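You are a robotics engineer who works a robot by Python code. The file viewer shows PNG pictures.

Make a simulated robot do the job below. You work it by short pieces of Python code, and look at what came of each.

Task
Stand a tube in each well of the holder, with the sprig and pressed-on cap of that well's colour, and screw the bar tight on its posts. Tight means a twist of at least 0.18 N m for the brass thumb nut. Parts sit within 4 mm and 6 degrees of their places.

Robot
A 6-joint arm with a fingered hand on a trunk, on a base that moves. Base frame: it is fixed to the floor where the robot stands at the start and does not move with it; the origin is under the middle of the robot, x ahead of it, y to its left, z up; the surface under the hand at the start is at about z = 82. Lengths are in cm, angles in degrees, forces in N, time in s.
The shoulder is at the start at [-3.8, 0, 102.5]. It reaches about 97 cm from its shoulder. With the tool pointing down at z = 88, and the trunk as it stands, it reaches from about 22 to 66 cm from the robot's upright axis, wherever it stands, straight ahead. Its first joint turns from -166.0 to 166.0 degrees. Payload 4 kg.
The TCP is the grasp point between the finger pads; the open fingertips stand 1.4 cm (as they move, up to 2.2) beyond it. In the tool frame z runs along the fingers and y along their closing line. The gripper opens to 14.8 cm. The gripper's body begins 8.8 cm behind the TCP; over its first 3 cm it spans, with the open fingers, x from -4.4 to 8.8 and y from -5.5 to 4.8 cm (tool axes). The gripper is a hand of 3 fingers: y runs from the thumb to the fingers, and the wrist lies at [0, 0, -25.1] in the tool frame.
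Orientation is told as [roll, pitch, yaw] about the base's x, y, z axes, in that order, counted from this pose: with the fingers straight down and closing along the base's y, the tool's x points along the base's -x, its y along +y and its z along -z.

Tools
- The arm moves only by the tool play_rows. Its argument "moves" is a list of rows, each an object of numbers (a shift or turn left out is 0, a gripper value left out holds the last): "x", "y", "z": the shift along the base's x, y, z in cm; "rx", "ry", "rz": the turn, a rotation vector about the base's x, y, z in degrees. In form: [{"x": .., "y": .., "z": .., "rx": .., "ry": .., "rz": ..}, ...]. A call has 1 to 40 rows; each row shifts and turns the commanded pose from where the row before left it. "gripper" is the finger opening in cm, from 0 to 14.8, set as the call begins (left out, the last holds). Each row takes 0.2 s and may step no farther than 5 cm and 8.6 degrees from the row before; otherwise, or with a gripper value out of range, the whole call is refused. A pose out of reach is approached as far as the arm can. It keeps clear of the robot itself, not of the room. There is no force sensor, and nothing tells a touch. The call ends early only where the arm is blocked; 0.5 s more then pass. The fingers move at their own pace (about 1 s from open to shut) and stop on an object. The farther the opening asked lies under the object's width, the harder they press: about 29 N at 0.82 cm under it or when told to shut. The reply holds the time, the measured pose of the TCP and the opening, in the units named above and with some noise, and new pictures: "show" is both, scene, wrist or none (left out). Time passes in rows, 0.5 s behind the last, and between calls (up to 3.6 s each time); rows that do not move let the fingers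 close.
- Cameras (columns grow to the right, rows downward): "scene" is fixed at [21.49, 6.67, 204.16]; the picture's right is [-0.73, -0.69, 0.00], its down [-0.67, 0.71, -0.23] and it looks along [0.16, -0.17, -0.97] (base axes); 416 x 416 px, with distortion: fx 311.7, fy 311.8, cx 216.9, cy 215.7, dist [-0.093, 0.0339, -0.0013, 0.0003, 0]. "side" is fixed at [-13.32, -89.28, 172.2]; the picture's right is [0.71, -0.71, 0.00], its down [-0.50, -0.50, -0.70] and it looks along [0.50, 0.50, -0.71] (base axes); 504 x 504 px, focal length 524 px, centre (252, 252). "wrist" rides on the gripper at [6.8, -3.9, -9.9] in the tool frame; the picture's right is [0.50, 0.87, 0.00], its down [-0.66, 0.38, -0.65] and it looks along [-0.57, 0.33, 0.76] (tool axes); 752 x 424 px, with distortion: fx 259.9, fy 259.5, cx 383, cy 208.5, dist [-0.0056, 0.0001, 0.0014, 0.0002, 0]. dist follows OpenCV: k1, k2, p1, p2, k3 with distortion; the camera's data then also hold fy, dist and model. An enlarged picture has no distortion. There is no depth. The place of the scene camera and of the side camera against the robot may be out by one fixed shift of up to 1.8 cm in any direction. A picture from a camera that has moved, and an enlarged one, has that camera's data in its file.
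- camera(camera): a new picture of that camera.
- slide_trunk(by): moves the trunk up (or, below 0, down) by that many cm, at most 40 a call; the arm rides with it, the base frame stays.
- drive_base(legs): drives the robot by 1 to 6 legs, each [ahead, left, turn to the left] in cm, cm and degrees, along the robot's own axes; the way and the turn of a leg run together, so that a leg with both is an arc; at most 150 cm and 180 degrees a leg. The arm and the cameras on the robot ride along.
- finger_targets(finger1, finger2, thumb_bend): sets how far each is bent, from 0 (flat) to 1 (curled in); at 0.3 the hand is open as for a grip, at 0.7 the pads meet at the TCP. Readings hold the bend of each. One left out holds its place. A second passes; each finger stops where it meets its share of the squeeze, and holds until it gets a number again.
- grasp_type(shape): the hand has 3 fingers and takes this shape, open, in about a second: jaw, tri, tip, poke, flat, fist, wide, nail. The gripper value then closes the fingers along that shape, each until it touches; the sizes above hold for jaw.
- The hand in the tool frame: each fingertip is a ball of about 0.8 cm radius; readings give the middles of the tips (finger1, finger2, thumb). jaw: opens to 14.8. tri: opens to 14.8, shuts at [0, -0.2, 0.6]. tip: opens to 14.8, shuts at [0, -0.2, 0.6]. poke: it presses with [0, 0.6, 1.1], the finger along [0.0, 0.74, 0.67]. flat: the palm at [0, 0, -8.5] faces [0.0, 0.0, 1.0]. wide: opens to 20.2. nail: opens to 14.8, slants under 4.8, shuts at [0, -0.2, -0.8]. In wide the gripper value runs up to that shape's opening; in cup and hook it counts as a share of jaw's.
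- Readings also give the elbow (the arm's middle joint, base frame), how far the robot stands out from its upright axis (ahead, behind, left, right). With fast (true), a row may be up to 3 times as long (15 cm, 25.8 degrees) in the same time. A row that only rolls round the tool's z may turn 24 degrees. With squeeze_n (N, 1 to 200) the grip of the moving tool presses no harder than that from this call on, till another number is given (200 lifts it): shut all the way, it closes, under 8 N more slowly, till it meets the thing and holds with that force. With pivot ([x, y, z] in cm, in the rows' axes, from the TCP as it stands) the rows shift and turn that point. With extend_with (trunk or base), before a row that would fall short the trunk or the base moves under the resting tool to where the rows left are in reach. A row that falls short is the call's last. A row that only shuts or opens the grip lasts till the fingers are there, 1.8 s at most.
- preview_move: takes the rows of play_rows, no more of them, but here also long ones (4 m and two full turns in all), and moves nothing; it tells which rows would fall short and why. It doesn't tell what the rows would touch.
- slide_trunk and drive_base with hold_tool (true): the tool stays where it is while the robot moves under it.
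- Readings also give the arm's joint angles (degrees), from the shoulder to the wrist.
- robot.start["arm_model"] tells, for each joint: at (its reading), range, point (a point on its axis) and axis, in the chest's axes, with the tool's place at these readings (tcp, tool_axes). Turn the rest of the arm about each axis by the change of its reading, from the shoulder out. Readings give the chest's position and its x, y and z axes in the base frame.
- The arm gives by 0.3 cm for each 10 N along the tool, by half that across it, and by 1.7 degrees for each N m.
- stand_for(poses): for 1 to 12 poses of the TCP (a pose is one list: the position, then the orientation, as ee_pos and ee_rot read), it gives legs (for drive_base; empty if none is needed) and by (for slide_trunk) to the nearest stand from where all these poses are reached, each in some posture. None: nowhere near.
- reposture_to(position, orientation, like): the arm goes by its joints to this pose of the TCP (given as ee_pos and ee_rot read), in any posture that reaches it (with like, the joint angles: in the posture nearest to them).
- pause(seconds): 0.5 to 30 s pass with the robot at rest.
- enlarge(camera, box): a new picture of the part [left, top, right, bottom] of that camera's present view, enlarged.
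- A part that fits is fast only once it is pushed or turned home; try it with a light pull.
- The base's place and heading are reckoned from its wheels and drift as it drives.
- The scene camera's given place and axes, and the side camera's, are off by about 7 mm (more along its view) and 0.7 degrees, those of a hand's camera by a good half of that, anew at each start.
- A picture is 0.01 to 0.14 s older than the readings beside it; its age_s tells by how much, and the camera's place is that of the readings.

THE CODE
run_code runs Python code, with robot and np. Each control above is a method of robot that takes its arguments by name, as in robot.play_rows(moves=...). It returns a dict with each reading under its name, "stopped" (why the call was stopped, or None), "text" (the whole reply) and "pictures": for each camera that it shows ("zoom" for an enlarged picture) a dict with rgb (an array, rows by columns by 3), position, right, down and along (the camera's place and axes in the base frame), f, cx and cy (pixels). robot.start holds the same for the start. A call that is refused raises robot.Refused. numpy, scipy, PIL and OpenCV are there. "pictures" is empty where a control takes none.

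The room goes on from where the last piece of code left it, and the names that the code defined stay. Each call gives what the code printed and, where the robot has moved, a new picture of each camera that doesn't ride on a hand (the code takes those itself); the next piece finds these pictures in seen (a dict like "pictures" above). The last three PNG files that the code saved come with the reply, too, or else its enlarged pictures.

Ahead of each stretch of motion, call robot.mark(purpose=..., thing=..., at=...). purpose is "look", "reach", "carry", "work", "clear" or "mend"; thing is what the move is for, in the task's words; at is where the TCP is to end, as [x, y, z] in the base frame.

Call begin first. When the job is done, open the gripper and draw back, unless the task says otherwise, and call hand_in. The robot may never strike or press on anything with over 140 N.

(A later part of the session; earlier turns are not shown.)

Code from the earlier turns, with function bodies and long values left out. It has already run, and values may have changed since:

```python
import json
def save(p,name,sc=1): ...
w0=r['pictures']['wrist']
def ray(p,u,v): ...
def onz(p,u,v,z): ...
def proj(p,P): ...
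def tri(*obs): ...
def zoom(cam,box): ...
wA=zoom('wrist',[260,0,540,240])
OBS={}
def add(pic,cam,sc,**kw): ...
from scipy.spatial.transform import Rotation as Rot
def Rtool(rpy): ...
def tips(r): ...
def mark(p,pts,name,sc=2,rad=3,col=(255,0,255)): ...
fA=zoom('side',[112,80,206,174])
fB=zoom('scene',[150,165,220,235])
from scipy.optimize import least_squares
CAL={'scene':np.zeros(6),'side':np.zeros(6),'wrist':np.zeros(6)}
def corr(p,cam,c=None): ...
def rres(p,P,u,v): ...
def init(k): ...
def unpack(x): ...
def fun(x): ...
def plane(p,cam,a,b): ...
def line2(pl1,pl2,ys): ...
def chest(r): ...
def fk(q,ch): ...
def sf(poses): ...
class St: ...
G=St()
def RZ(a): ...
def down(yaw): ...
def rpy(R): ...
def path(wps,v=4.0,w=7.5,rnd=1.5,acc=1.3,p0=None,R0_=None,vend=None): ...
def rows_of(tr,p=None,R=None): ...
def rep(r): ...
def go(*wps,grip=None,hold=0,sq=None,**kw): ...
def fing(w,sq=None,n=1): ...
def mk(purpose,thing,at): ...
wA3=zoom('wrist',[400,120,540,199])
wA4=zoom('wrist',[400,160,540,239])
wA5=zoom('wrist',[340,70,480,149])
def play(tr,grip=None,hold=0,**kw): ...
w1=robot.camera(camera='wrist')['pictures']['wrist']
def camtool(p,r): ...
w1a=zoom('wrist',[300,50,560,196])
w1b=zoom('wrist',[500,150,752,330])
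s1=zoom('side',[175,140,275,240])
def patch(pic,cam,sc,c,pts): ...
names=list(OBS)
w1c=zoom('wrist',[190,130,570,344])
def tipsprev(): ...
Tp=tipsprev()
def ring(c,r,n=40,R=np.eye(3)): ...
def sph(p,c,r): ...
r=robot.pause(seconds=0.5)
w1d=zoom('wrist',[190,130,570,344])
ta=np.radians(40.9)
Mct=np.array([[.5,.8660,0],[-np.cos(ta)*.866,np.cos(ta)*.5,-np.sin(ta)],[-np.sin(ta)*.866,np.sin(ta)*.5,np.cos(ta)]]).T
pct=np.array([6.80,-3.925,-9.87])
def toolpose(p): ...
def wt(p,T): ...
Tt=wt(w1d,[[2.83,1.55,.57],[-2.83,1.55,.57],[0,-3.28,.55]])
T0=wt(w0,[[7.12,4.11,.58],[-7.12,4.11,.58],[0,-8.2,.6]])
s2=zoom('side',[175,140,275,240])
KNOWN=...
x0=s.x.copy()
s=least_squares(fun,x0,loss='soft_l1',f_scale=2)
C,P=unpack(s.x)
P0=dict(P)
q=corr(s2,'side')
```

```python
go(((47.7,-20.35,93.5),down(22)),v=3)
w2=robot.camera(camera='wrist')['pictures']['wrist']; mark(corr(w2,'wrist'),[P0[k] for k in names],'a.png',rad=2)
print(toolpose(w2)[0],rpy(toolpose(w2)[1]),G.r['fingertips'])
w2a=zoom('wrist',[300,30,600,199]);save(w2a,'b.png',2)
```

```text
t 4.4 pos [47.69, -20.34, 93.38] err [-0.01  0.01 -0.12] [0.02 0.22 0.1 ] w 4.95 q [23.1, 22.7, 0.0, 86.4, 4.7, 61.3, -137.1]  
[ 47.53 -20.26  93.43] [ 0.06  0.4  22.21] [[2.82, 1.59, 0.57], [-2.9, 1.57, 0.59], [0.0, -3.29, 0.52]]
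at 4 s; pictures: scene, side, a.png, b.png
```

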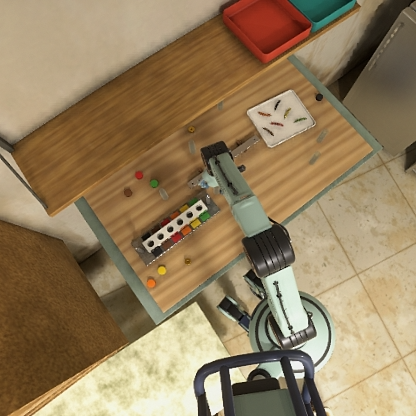

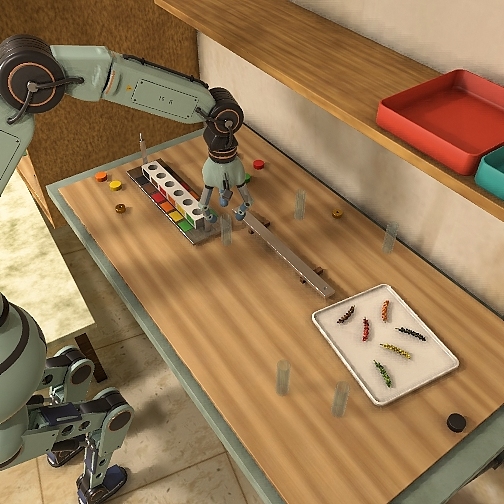

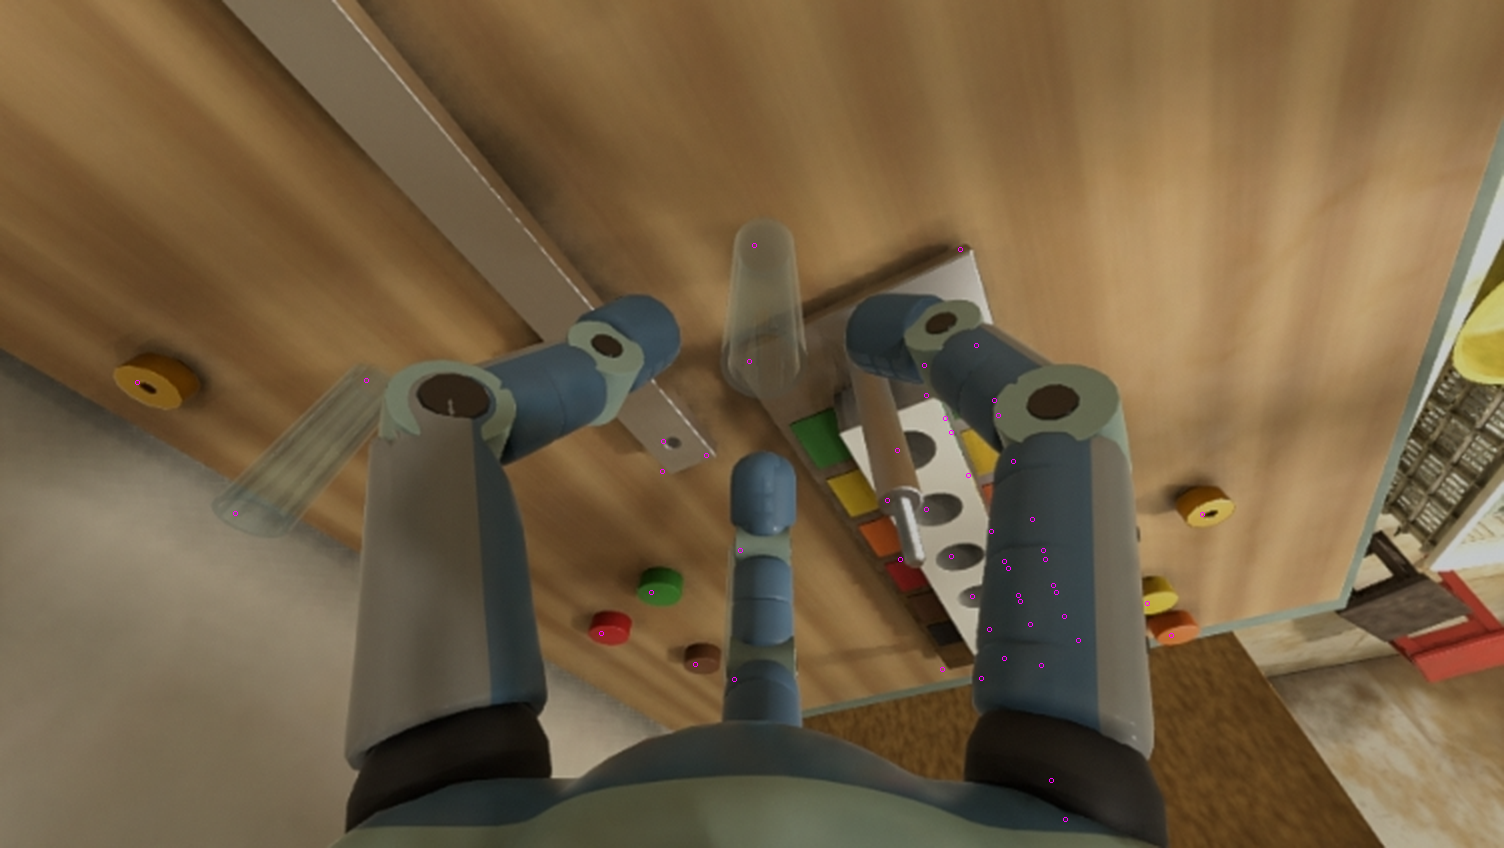

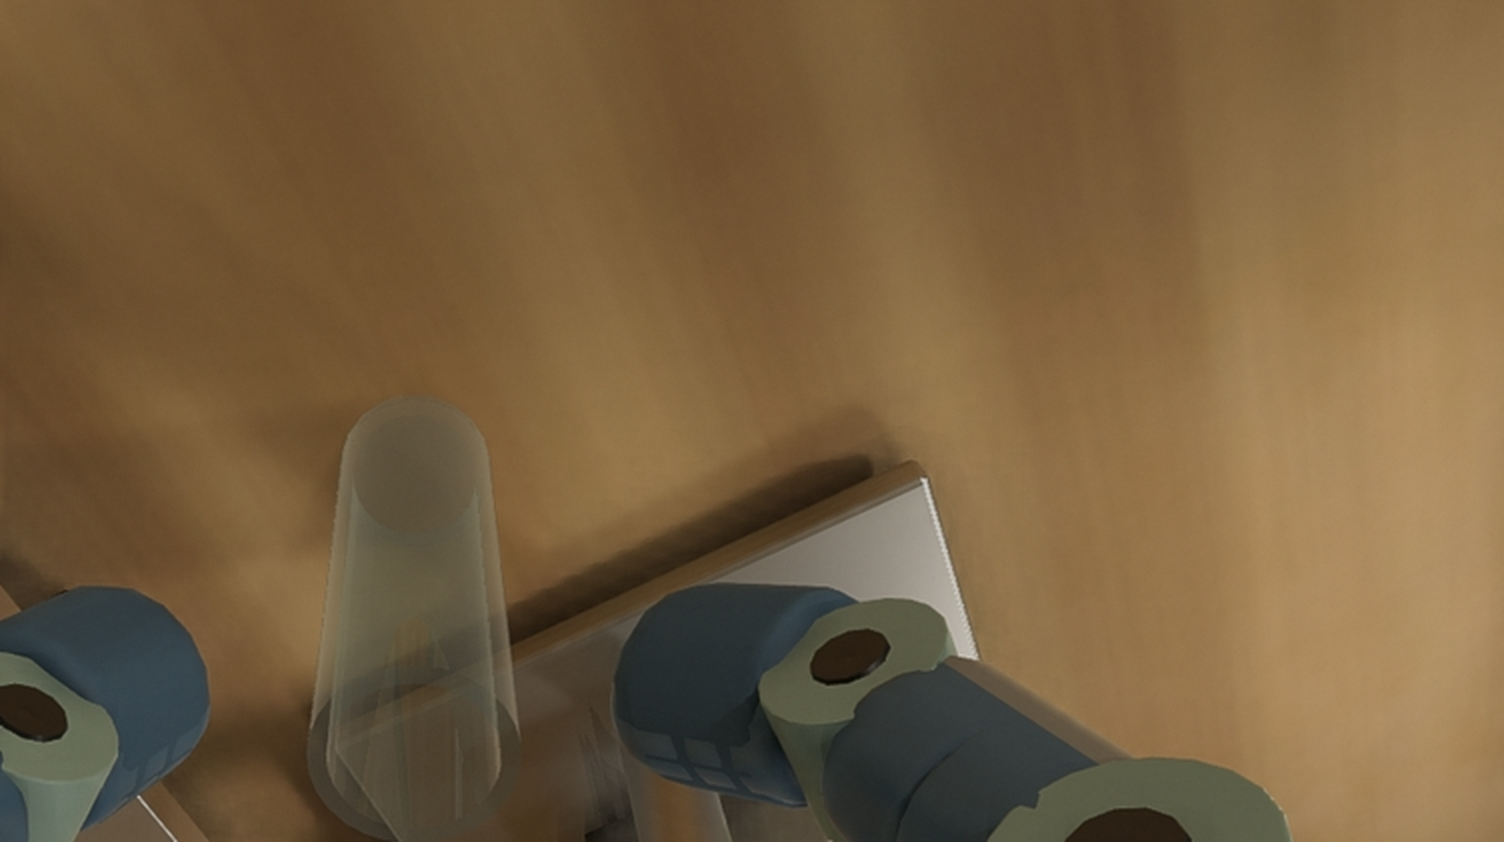

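```python
print(w2['age_s'],w2a['age_s'],w2['position'],w2a['position'],w2['right'],w2a['right'])
w3=robot.camera(camera='wrist')['pictures']['wrist'];print(w3['position'],w3['right'],w3['age_s'])
print(proj(corr(w2a,'wrist'),P0['b3'])*2)
w3a=zoom('wrist',[280,160,580,329]);mark(corr(w3a,'wrist'),[P0[k] for k in names],'a.png',rad=2)
w3b=zoom('wrist',[500,200,700,330]);mark(corr(w3b,'wrist'),[P0[k] for k in names],'b.png',rad=2)
w3c=zoom('wrist',[30,150,230,280]);mark(corr(w3c,'wrist'),[P0[k] for k in names],'c.png',rad=2)
```

```text
0.026 0.026 [ 42.79 -26.45 103.34] [ 42.79 -26.45 103.34] [-0.79  0.61  0.  ] [-0.79  0.61  0.  ]
[ 42.79 -26.45 103.34] [-0.79  0.61  0.  ] 0.026
[897.37 473.46]
at 4 s; pictures: a.png, b.png, c.png
```

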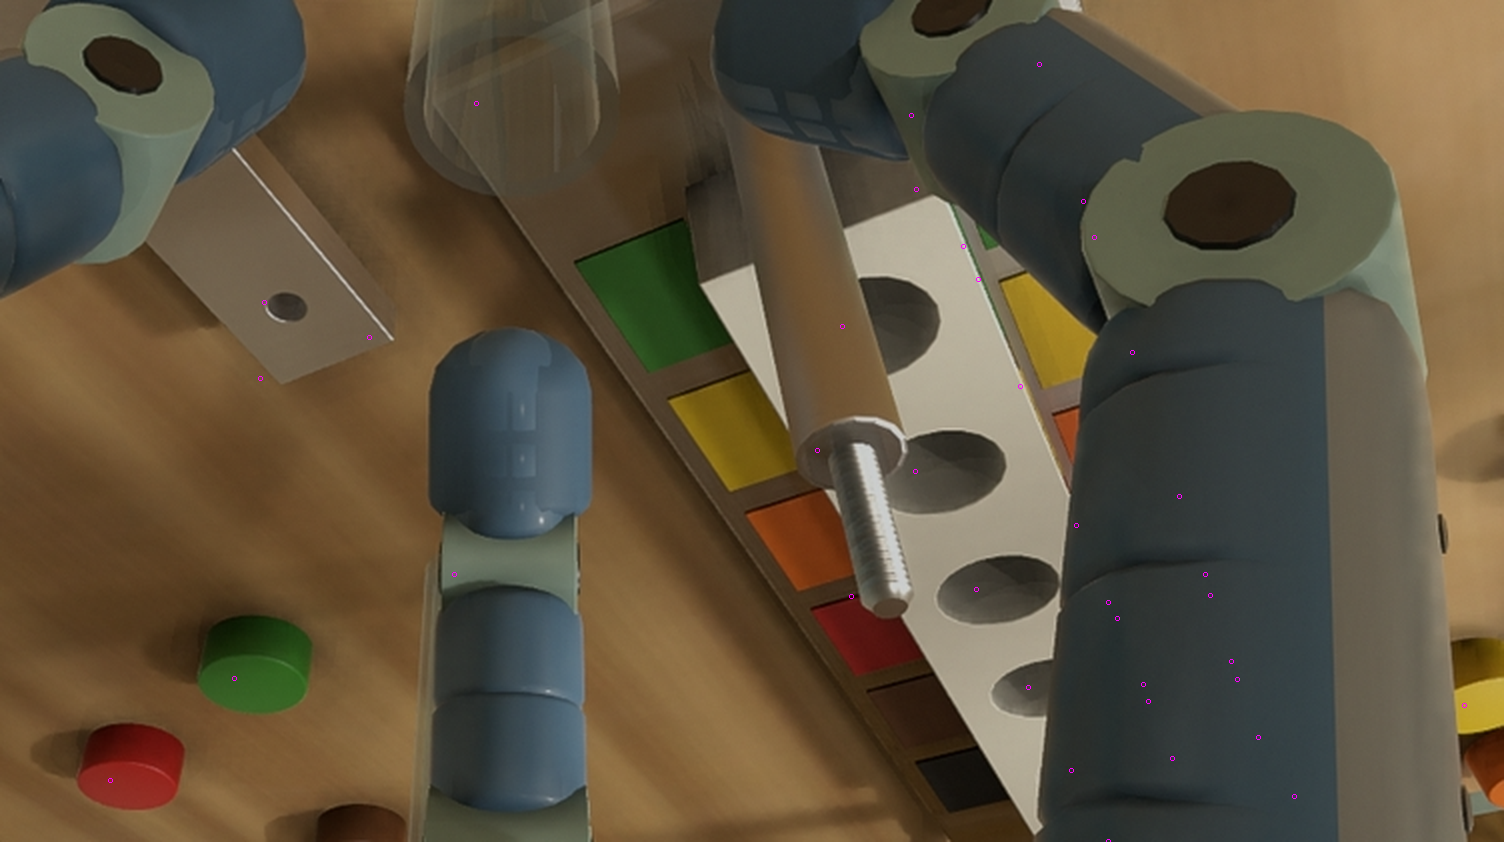

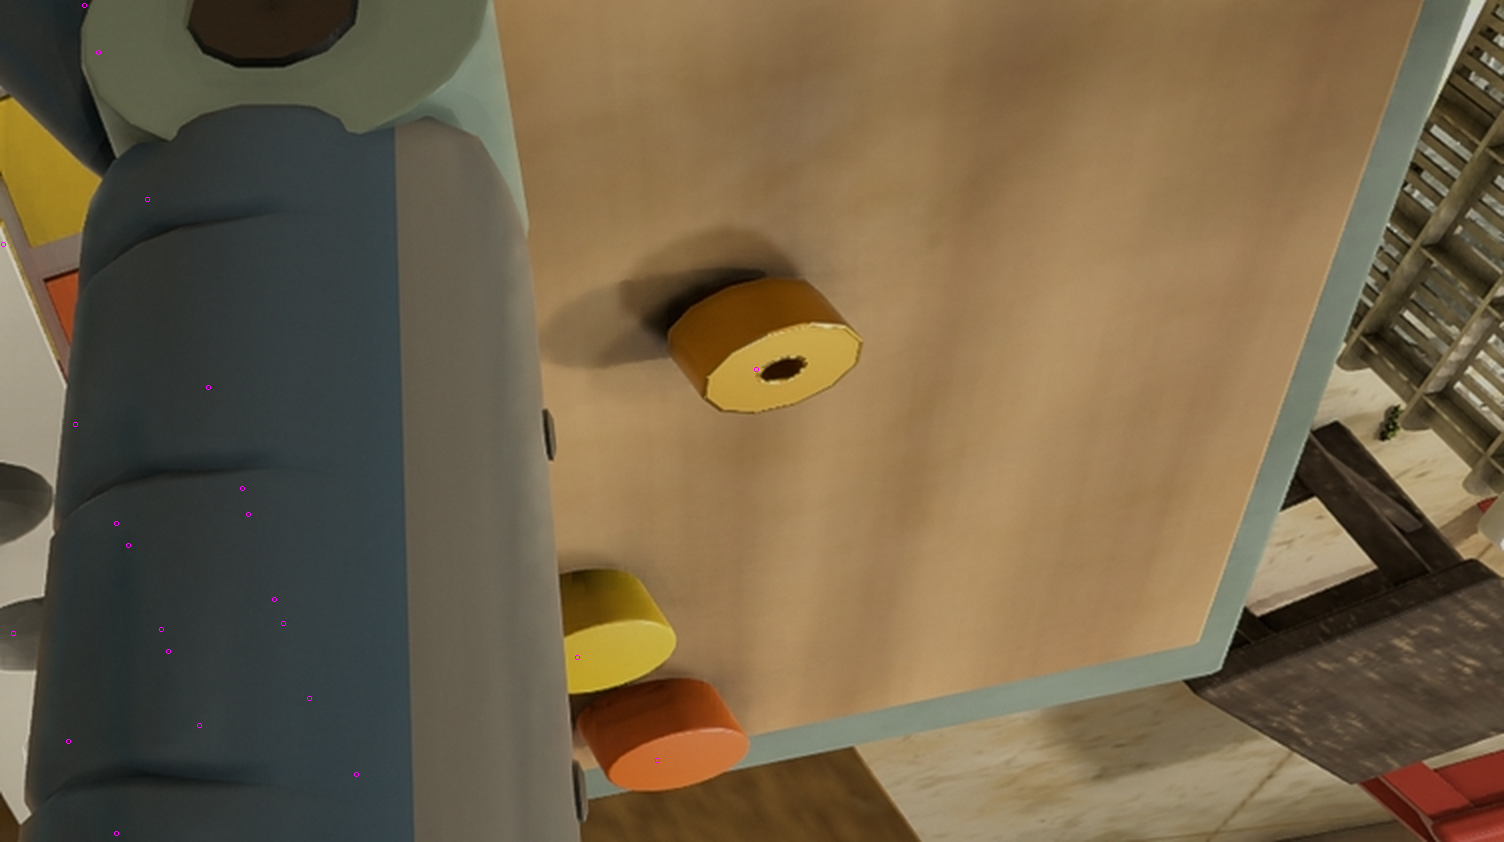

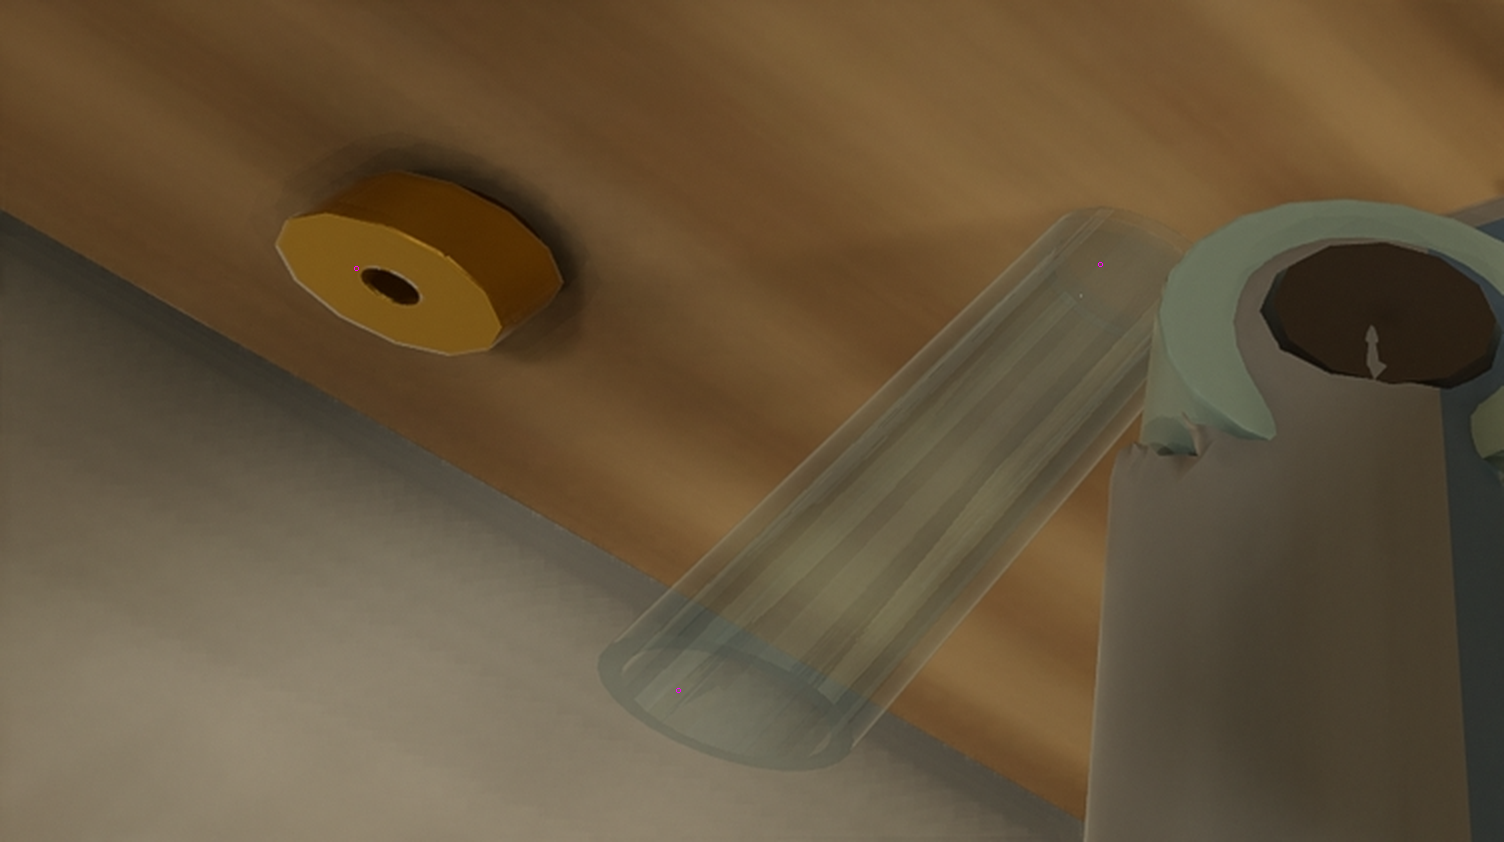

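```python
add(w3a,'wrist',2,h1=(286,307),e1=(393,340),e2=(282,384),cG=(254,684),cR=(129,785),pRs=(852,453),pRt=(888,606),wO=(998,590),t1t=(511,112))
add(w3b,'wrist',2,nA=(782,369),cO=(677,760));add(w3c,'wrist',2,nB=(390,286),t3t=(722,705));add(w2a,'wrist',2,b3=(925,480),t1b=(415,473))
def freefit(pics):
    ob=[(a,k,u,v) for k,o in OBS.items() for a,b,u,v in o if any(a is p for p in pics)]
    f=lambda c:np.concatenate([rres(corr(a,'wrist',c),P0[k],u,v) for a,k,u,v in ob])
    s_=least_squares(f,CAL['wrist'],loss='soft_l1',f_scale=.05);return s_.x,np.sqrt(np.mean(s_.fun**2))
print(CAL['wrist'],freefit([w3a,w3b,w3c,w2a]),freefit([w1,w1a,w1b]),freefit([w0,wA,wA3,wA4,wA5]))
KN0=KNOWN
KNOWN=[(a,b,Q,u,v,max(sg,0.2)) for a,b,Q,u,v,sg in KN0]
x0=s.x.copy();s=least_squares(fun,x0,loss='soft_l1',f_scale=2);C,P=unpack(s.x);print(s.cost,len(s.fun));print(C)
for k in names:
    if k[0]!='q': print(k,P[k],np.array([np.linalg.norm(rres(corr(a,b,C[b]),P[k],u,v)) for a,b,u,v in OBS[k]]))
for a,b,Q,u,v,_ in KNOWN: print(rres(corr(a,b,C[b]),Q,u,v))
```

```text
[ 0.05 -0.2  -0.48  0.19  0.07 -0.59] (array([-0.35, -0.28, -0.53,  0.24, -0.02, -0.34]), np.float64(0.02740663503282009)) (array([ 0.03, -0.25, -0.42,  0.16,  0.14, -0.52]), np.float64(0.03166362387312335)) (array([ 0.15, -0.28, -0.51,  0.07, -0.05, -0.68]), np.float64(0.03509329557045566))
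108.75964431952329 511
{'scene': array([-0.48, -0.04,  0.1 , -0.47,  0.29,  0.24]), 'side': array([ 0.58,  1.02,  0.56,  0.54, -0.17,  0.13]), 'wrist': array([-0.04, -0.41, -1.38,  0.14,  0.05, -0.35])}
wK [50.75 12.05 87.43] [0.03 0.02 0.01 0.02 0.02]
wB [50.    7.52 87.43] [0.01 0.02 0.   0.01 0.02]
wR [49.26  2.98 87.43] [0.04 0.05 0.02 0.01 0.02]
wO [48.52 -1.56 87.43] [0.04 0.03 0.03 0.01 0.07]
pLt [51.44 16.44 95.78] [0.17 0.02 0.04 0.03 0.09]
cY [40.96 16.44 84.7 ] [0.02 0.04 0.02]
cO [40.49 22.66 84.69] [0.04 0.06 0.03 0.08]
nA [36.13  7.23 84.91] [0.05 0.09 0.02 0.06 0.09]
b1 [46.45 19.19 84.65] [0.05 0.01 0.05 0.03 0.03]
b2 [57.1  17.38 84.66] [0.09 0.02 0.01 0.07]
k2 [53.3  14.13 87.43] [0.03 0.03 0.03 0.02 0.03]
k1 [49.04 14.86 87.43] [0.02 0.01 0.01 0.02]
pLs [51.45 16.45 93.68] [0.02 0.05 0.02 0.02]
wY [47.78 -6.08 87.44] [0.02 0.02 0.02]
wG [ 47.   -10.61  87.43] [0.01 0.   0.01]
pRt [ 46.33 -15.04  95.78] [0.04 0.07 0.03]
pRs [ 46.33 -15.05  93.65] [0.04 0.03 0.03]
h1 [ 56.31 -16.34  85.61] [0.03 0.01 0.01 0.01]
e1 [ 55.28 -14.36  85.6 ] [0.04 0.07 0.03]
e2 [ 57.91 -14.82  85.59] [0.05 0.06 0.01]
k3 [ 44.54 -12.67  87.43] [0.   0.01 0.01]
cG [67.91 -5.94 84.69] [0.03 0.05 0.08 0.11 0.06]
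t1t [ 47.24 -20.74  91.94] [0.06 0.15 0.25 0.02 0.05 0.05]
t1b [ 47.23 -20.74  83.69] [0.05 0.09 0.01 0.08 0.06 0.03]
cR [75.11 -4.18 84.7 ] [0.07 0.09 0.07 0.15 0.07]
cB [73.    4.08 84.69] [0.15 0.03 0.07]
t2t [60.85 -4.99 91.94] [0.06 0.05]
t2b [60.85 -4.99 83.69] [0.12 0.15 0.06]
nB [ 73.6  -33.48  84.92] [0.01 0.03 0.12 0.09]
t3t [ 66.49 -27.    91.94] [0.09 0.02 0.03]
t3b [ 66.49 -27.    83.7 ] [0.08 0.07]
t4b [ 72.06 -49.8   83.7 ] [0.03 0.04 0.24]
t4t [ 72.05 -49.8   91.93] [0.06 0.03]
h2 [ 50.97 -47.83  85.62] [0.04 0.04 0.04]
t5t [ 27.09 -57.33  91.94] [0.05 0.05]
t5b [ 27.09 -57.33  83.7 ] [0.08 0.04]
t6t [ 31.   -67.38  91.94] [0.04 0.05]
t6b [ 31.   -67.38  83.7 ] [0.07 0.04]
cK [ 43.81 -83.72  84.7 ] [0.02 0.02]
b3 [ 40.71 -16.04  84.54] [0.02 0.01 0.01]
[0.18 0.02]
[-0.13 -0.01]
[-0.05  0.31]
[-0.26  0.44]
[-0.21  0.23]
[-0.15  0.42]
[0.   0.01]
[0.33 0.46]
[ 0.1  -0.03]
[-0.38  0.37]
[0.6  0.28]
at 4 s; pictures: none, as the robot has not moved
```

```python
s3=zoom('side',[175,140,275,240]);Tt3=wt(w3,G.r['fingertips']);a3,B3=toolpose(w3)
q=corr(s3,'side');mark(q,np.vstack([sph(q,t,0.8) for t in Tt3]+[w3['position']]+[ring(a3+B3@[0,0,-15.2],2.7)]),'a.png',rad=1)
c3=zoom('scene',[185,130,255,200]);q=corr(c3,'scene');mark(q,np.vstack([sph(q,t,0.8) for t in Tt3]+[w3['position'],a3+B3@[0,0,-25.1]]),'b.png',rad=1)
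print(fk(G.r['joint angles'],chest(G.r))[0],G.r['chest position'],G.r['chest axes'])
```

```text
[ 47.72 -20.23  93.41] [-6.71, 0.11, 103.08] [[0.9823, 0.0, -0.1875], [0.0, 1.0, 0.0], [0.1875, 0.0, 0.9823]]
at 4 s; pictures: a.png, b.png
```

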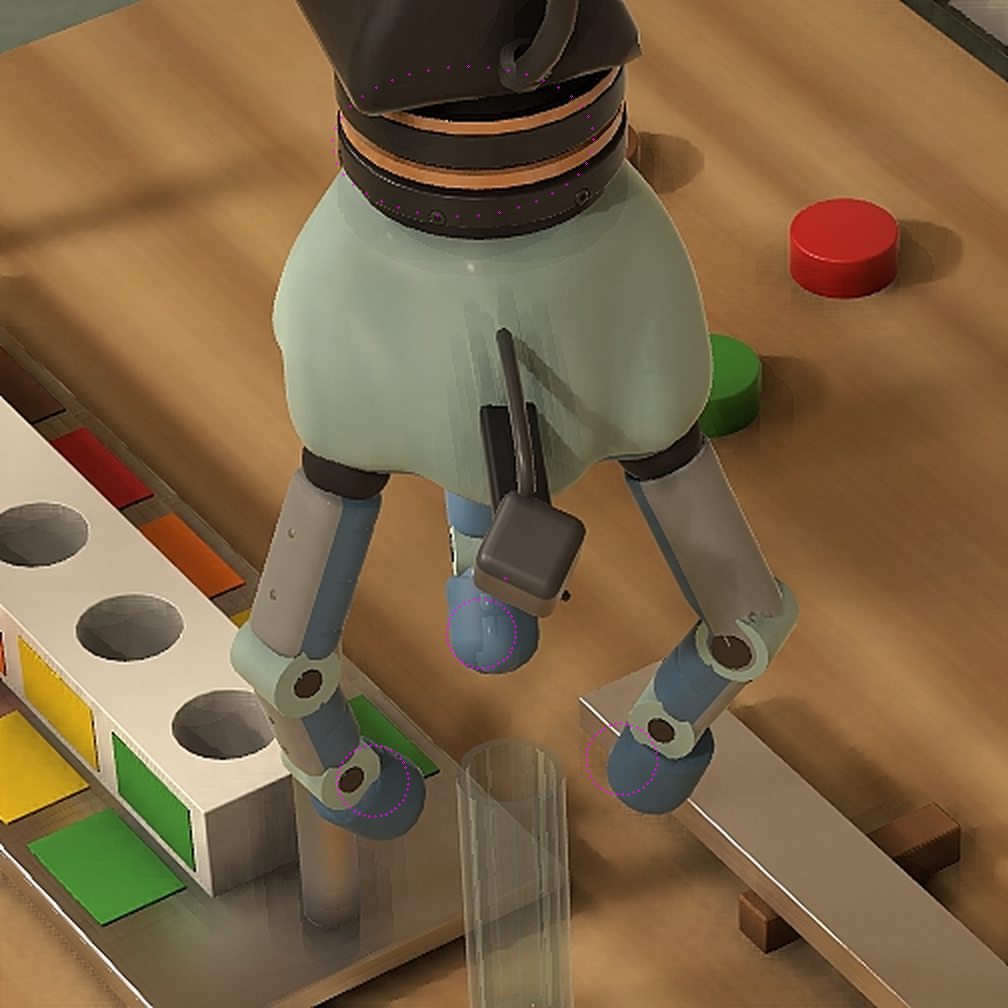

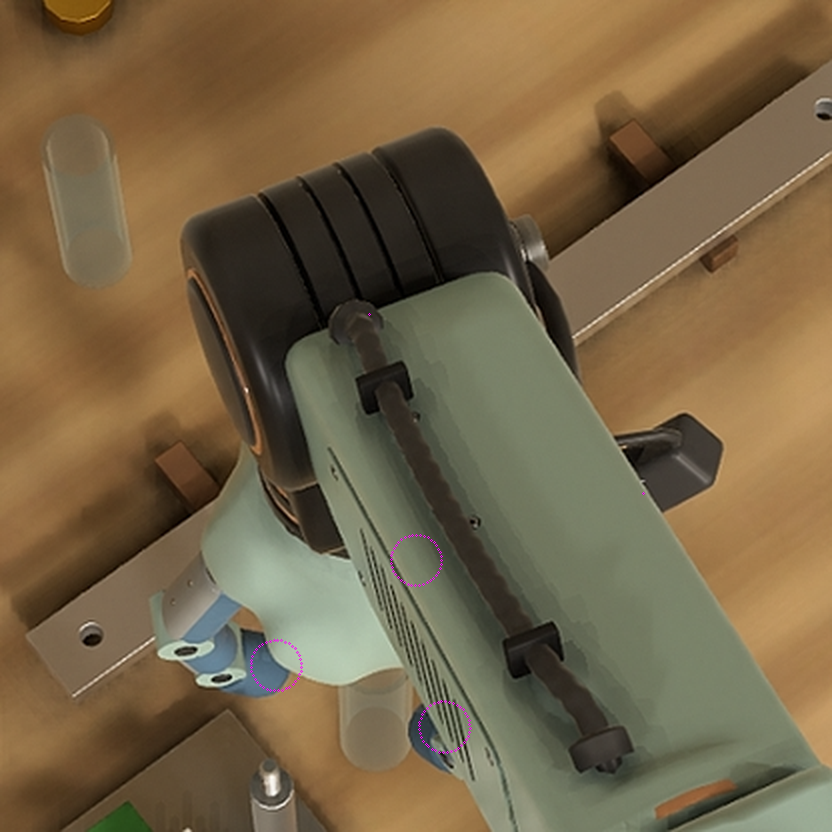

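```python
r=robot.pause(seconds=0.5);G.r=r;rep(r)
w4a=zoom('wrist',[280,160,580,329]);print(w4a['position'],w3a['position'],toolpose(w4a)[0],rpy(toolpose(w4a)[1]),w4a['age_s'])
mark(corr(w4a,'wrist'),[P0[k] for k in names],'a.png',rad=2)
```

```text
t 4.9 pos [47.67, -20.37, 93.41] err [-0.03 -0.02 -0.09] [ 0.02  0.22 -0.  ] w 4.95 q [23.1, 22.6, 0.0, 86.5, 4.7, 61.3, -137.0]  
[ 42.75 -26.46 103.36] [ 42.79 -26.45 103.34] [ 47.51 -20.28  93.45] [ 0.04  0.38 22.09] 0.037
at 5 s; pictures: scene, side, a.png
```

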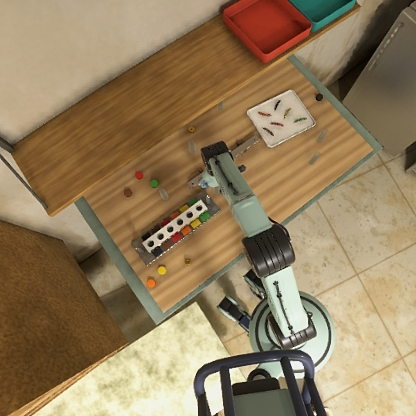

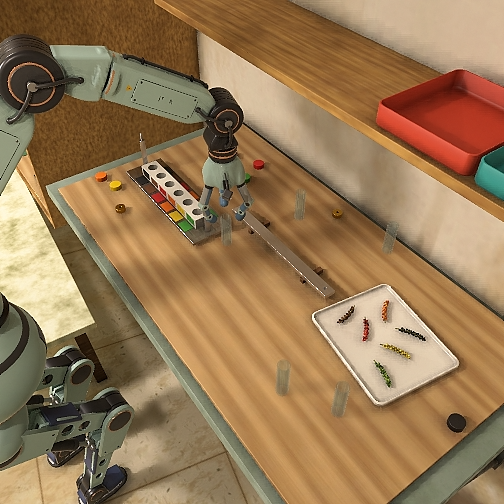

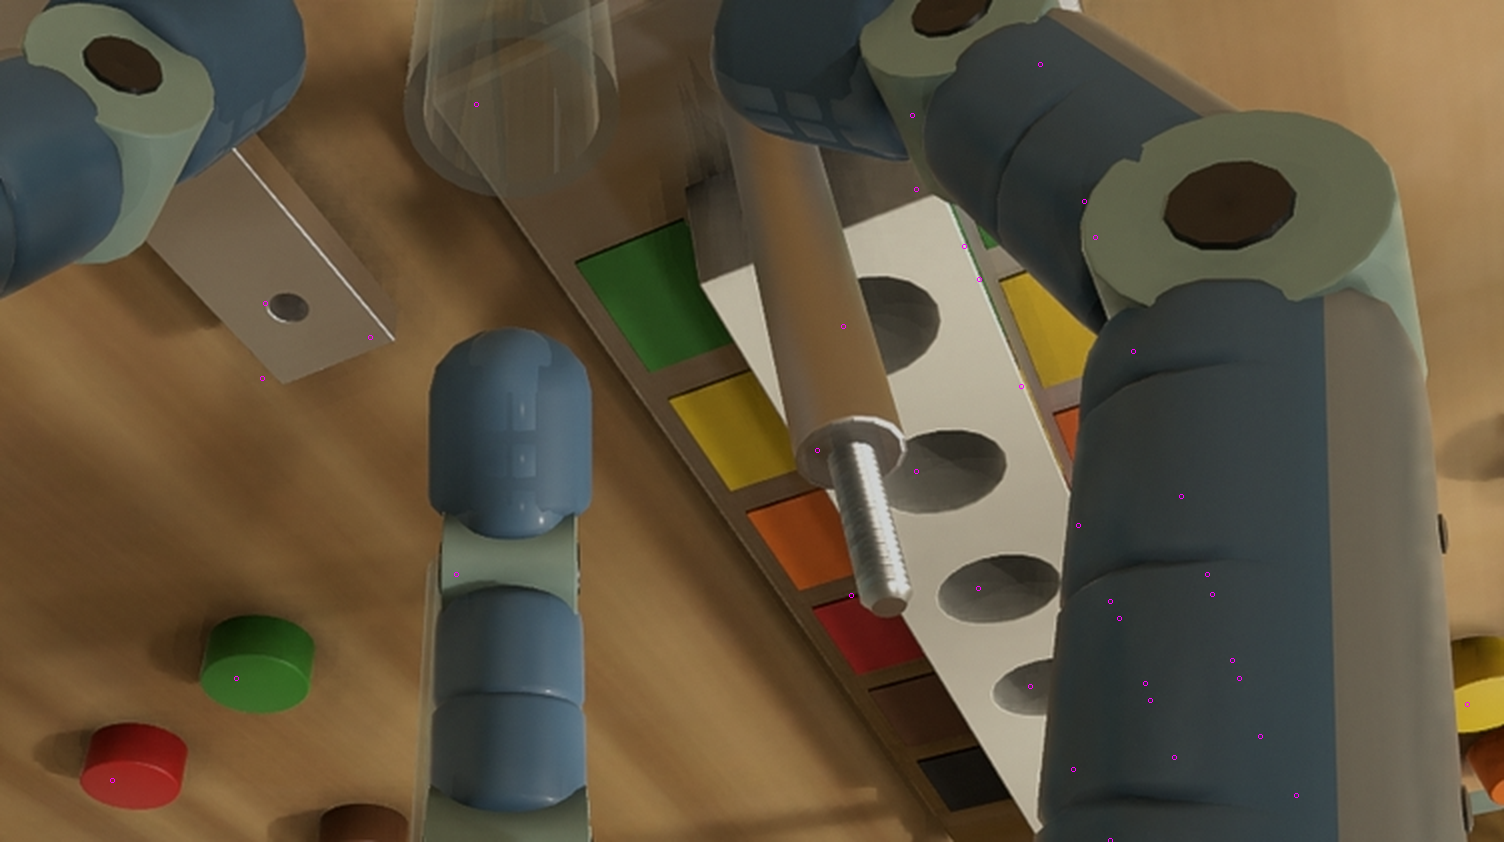

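```python
POSE={0:toolpose(w0),1:toolpose(w1d),2:toolpose(w3)}
PID={}
for p in (w0,wA,wA3,wA4,wA5): PID[id(p)]=0
for p in (w1,w1a,w1b,w1d): PID[id(p)]=1
for p in (w3a,w3b,w3c,w2a): PID[id(p)]=2
# hand obs: (pic,cam,pose,feature,rot about z,side,u,v,sigma)
H=[]
def h(pic,cam,pose,f,az,sd,u,v,sg=.03): H.append((pic,cam,pose,f,az,sd,u/2,v/2,sg))
h(fA,'side',0,'ball',0,1,355,239);h(s2,'side',1,'ball',0,1,297,374);h(s3,'side',2,'ball',0,1,566,596)
for f,az,a,b,c in [('k1',30,(202,408),(308,684),(1326,280)),('k2',30,(258,526),(351,779),(1106,125)),('T1',270,(592,518),(731,651),(152,269)),('T2',270,(553,582),(661,730),(453,169))]:
    h(s2,'side',1,f,az,1,*a);h(s3,'side',2,f,az,1,*b);h(w1d,'wrist',1,f,az,1,*c)
h(c3,'scene',2,'k2',150,1,220,680,.05);h(c3,'scene',2,'k1',150,1,185,650,.05)
h(w3a,'wrist',2,'k2',150,1,581,572,.08);h(w3a,'wrist',2,'k2',150,-1,439,570,.08);h(w1d,'wrist',1,'k1',150,1,827,792,.1);h(w1d,'wrist',1,'k1',150,-1,689,790,.1)
for f,az,a,c in [('ok1',30,(195,335),(1137,399)),('ok2',30,(163,486),(1110,267)),('oT1',270,(705,409),(388,393)),('oT2',270,(766,575),(410,263))]:
    h(fA,'side',0,f,az,1,*a);h(w0,'wrist',0,f,az,1,*c)
h(fB,'scene',0,'ok1',150,1,163,430,.05);h(fB,'scene',0,'ok2',150,1,140,450,.05)
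h(s3,'side',2,'tip',30,1,385,795,.1);h(s3,'side',2,'tip',150,1,493,630,.1);h(s2,'side',1,'tip',30,1,325,560,.1);h(w1d,'wrist',1,'tip',30,1,990,146,.1);h(w1d,'wrist',1,'tip',150,1,760,431,.1)
h(fA,'side',0,'otip',30,1,147,556,.1);h(fB,'scene',0,'otip',150,1,141,433,.1);h(fB,'scene',0,'otip',30,1,533,797,.1);h(w0,'wrist',0,'otip',150,1,763,569,.1)
HF={'ball':[6,-4.5,-9],'k1':[6,-1,-4],'k2':[4.5,-1,-1],'T1':[6,1,-4],'T2':[4.5,1,-1],'ok1':[7.5,-1,-4],'ok2':[8,-1,-1],'oT1':[7.5,1,-4],'oT2':[8,1,-1],'tip':[3.4,0,.57],'otip':[8.2,0,.6]}
hn=list(HF);nb=18+3*len(names)
def applypose(q,pose,d):
    a,B=POSE[pose];dR=Rot.from_rotvec(np.radians(d[3:])).as_matrix();q=dict(q)
    q['position']=a+d[:3]+dR@(q['position']-a)
    for k in('right','down','along'): q[k]=dR@q[k]
    return q
def fun2(x,sp=(.1,.15)):
    C,P=unpack(x);r=[];cache={};F={k:x[nb+3*i:nb+3*i+3] for i,k in enumerate(hn)};D=x[nb+3*len(hn):].reshape(3,6)
    def cp(a,b):
        if id(a) not in cache:
            q=corr(a,b,C[b]);cache[id(a)]=applypose(q,PID[id(a)],D[PID[id(a)]]) if b=='wrist' else q
        return cache[id(a)]
    for k,o in OBS.items():
        for a,b,u,v in o: r+=list(rres(cp(a,b),P[k],u,v)/(0.12 if k[0] in'tc' else 0.05))
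    for a,b,ps,f,az,sd,u,v,sg in H:
        t,B=POSE[ps];Q=t+D[ps,:3]+Rot.from_rotvec(np.radians(D[ps,3:])).as_matrix()@B@RZ(az)@(F[f]*[1,sd,1]);r+=list(rres(cp(a,b),Q,u,v)/sg)
    r+=[F['tip'][1]/.03,F['otip'][1]/.03,(F['tip'][2]-.57)/.1,(F['otip'][2]-.6)/.1]
    for c in('scene','side'): r+=list(C[c]/np.array([1.2,1.2,1.5,.6,.6,.6]))
    r+=list(C['wrist']/np.array([.4,.4,.7,.4,.4,.4]));r+=list((D/np.array([sp[0]]*3+[sp[1]]*3)).ravel())
    for g in (['cY','cO','cG','cR','cB','cK'],['wK','wB','wR','wO','wY','wG','k1','k2','k3'],['nA','nB'],['h1','h2','e1','e2'],['pLt','pRt'],['pLs','pRs'],['b1','b2'],[f't{i}t' for i in range(1,7)],[f't{i}b' for i in range(1,7)]):
        z=np.array([P[k][2] for k in g]); r+=list((z-z.mean())/0.03)
    for a,b in [(f't{i}t',f't{i}b') for i in range(1,7)]+[('pLt','pLs'),('pRt','pRs')]: r+=list((P[a]-P[b])[:2]/0.03)
    return np.array(r)
x0=np.r_[s.x,np.concatenate([HF[k] for k in hn]),np.zeros(18)]
s2_=least_squares(fun2,x0,loss='soft_l1',f_scale=2,max_nfev=25);C,P=unpack(s2_.x);print(s2_.cost,len(s2_.fun),C)
print({k:s2_.x[nb+3*i:nb+3*i+3] for i,k in enumerate(hn)});D=s2_.x[nb+3*len(hn):].reshape(3,6);print(D)
for k in ['t1t','t1b','wK','wG','pLt','pRt','cG','h1']: print(k,P[k])
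n0=sum(len(o) for o in OBS.values())*2
for i,hh in enumerate(H): print(hh[1:5],s2_.fun[n0+2*i:n0+2*i+2]*hh[-1])
```

```text
73.91341799745626 591 {'scene': array([-0.54,  0.51,  0.7 , -0.24,  0.15,  0.31]), 'side': array([ 0.23,  0.89,  1.13,  0.56, -0.05,  0.14]), 'wrist': array([ 0.08, -0.24, -0.99,  0.18,  0.02, -0.25])}
{'ball': array([ 7.01, -4.9 , -9.96]), 'k1': array([ 5.72, -0.91, -4.22]), 'k2': array([ 4.79, -0.89, -1.02]), 'T1': array([ 5.92,  0.94, -4.29]), 'T2': array([ 4.17,  0.85, -1.42]), 'ok1': array([ 6.64, -0.95, -4.76]), 'ok2': array([ 7.79, -0.87, -1.56]), 'oT1': array([ 6.63,  0.98, -4.7 ]), 'oT2': array([ 7.85,  0.87, -1.55]), 'tip': array([ 3.47, -0.02,  0.65]), 'otip': array([8.29, 0.01, 0.51])}
[[-0.   -0.03 -0.02 -0.06 -0.01  0.1 ]
 [-0.07  0.06 -0.    0.01  0.06  0.04]
 [ 0.07 -0.04  0.03  0.05 -0.04 -0.13]]
t1t [ 47.44 -20.45  91.78]
t1b [ 47.43 -20.45  83.56]
wK [50.95 12.21 87.34]
wG [ 47.21 -10.37  87.34]
pLt [51.64 16.58 95.66]
pRt [ 46.54 -14.77  95.66]
cG [68.07 -5.72 84.58]
h1 [ 56.49 -16.07  85.49]
('side', 0, 'ball', 0) [-0.01 -0.01]
('side', 1, 'ball', 0) [0.01 0.01]
('side', 2, 'ball', 0) [-0. -0.]
('side', 1, 'k1', 30) [0.   0.02]
('side', 2, 'k1', 30) [-0.01 -0.01]
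('wrist', 1, 'k1', 30) [-0.01 -0.  ]
('side', 1, 'k2', 30) [-0.01 -0.01]
('side', 2, 'k2', 30) [0.01 0.01]
('wrist', 1, 'k2', 30) [ 0.   -0.01]
('side', 1, 'T1', 270) [ 0.   -0.01]
('side', 2, 'T1', 270) [0. 0.]
('wrist', 1, 'T1', 270) [ 0.01 -0.01]
('side', 1, 'T2', 270) [-0.  0.]
('side', 2, 'T2', 270) [-0.  0.]
('wrist', 1, 'T2', 270) [-0.    0.01]
('scene', 2, 'k2', 150) [ 0.   -0.04]
('scene', 2, 'k1', 150) [-0.01  0.01]
('wrist', 2, 'k2', 150) [ 0.   -0.02]
('wrist', 2, 'k2', 150) [-0.03 -0.  ]
('wrist', 1, 'k1', 150) [-0.09  0.12]
('wrist', 1, 'k1', 150) [0.01 0.14]
('side', 0, 'ok1', 30) [-0.  0.]
('wrist', 0, 'ok1', 30) [-0.02  0.01]
('side', 0, 'ok2', 30) [-0.01  0.01]
('wrist', 0, 'ok2', 30) [0.01 0.01]
('side', 0, 'oT1', 270) [ 0. -0.]
('wrist', 0, 'oT1', 270) [ 0. -0.]
('side', 0, 'oT2', 270) [ 0.   -0.01]
('wrist', 0, 'oT2', 270) [ 0.   -0.01]
('scene', 0, 'ok1', 150) [-0.03  0.  ]
('scene', 0, 'ok2', 150) [0.01 0.03]
('side', 2, 'tip', 30) [-0.05 -0.06]
('side', 2, 'tip', 150) [0.03 0.13]
('side', 1, 'tip', 30) [-0.06 -0.06]
('wrist', 1, 'tip', 30) [0.04 0.11]
('wrist', 1, 'tip', 150) [-0.02  0.01]
('side', 0, 'otip', 30) [0.07 0.04]
('scene', 0, 'otip', 150) [0.08 0.1 ]
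('scene', 0, 'otip', 30) [0.08 0.14]
('wrist', 0, 'otip', 150) [-0.02  0.03]
at 5 s; pictures: none, as the robot has not moved
```

```python
CAL.update(C);P0=dict(P)
mk('reach','tube',(47.5,-20.5,89.4))
go(((47.53,-20.48,89.4),None),v=2)
wz=zoom('wrist',[270,90,500,290]);print(toolpose(wz)[0],rpy(toolpose(wz)[1]))
def cyl(c,r,z0,z1): return np.vstack([ring([c[0],c[1],z0],r),ring([c[0],c[1],z1],r)])
mark(corr(wz,'wrist'),cyl(P0['t1t'],1.22,83.3,91.78),'a.png',rad=1)
fing(0,sq=7)
print(G.r['fingertips'],G.r['bend'])
wz=zoom('wrist',[270,90,500,290]);mark(corr(wz,'wrist'),cyl(P0['t1t'],1.22,83.3,91.78),'b.png',rad=1)
sz=zoom('side',[185,170,269,254]);mark(corr(sz,'side'),cyl(P0['t1t'],1.22,83.3,91.78),'c.png',rad=1)
```

```text
t 6.2 pos [47.48, -20.28, 89.48] err [-0.05  0.2   0.08] [ 0.02  0.22 -0.  ] w 4.95 q [22.9, 25.1, 0.0, 89.4, 5.0, 55.8, -137.3]  
[ 47.43 -20.36  89.43] [ 0.16  0.29 21.87]
t 7.7 pos [47.49, -20.3, 89.45] err [-0.04  0.18  0.05] [ 0.02  0.22 -0.  ] w 2.05 q [22.9, 25.2, 0.0, 89.4, 5.0, 55.8, -137.3]  
[[1.53, 0.82, 0.54], [-1.55, 0.91, 0.62], [0.05, -1.75, 0.65]] [0.65, 0.65, 0.64]
at 8 s; pictures: scene, side, a.png, b.png, c.png
```

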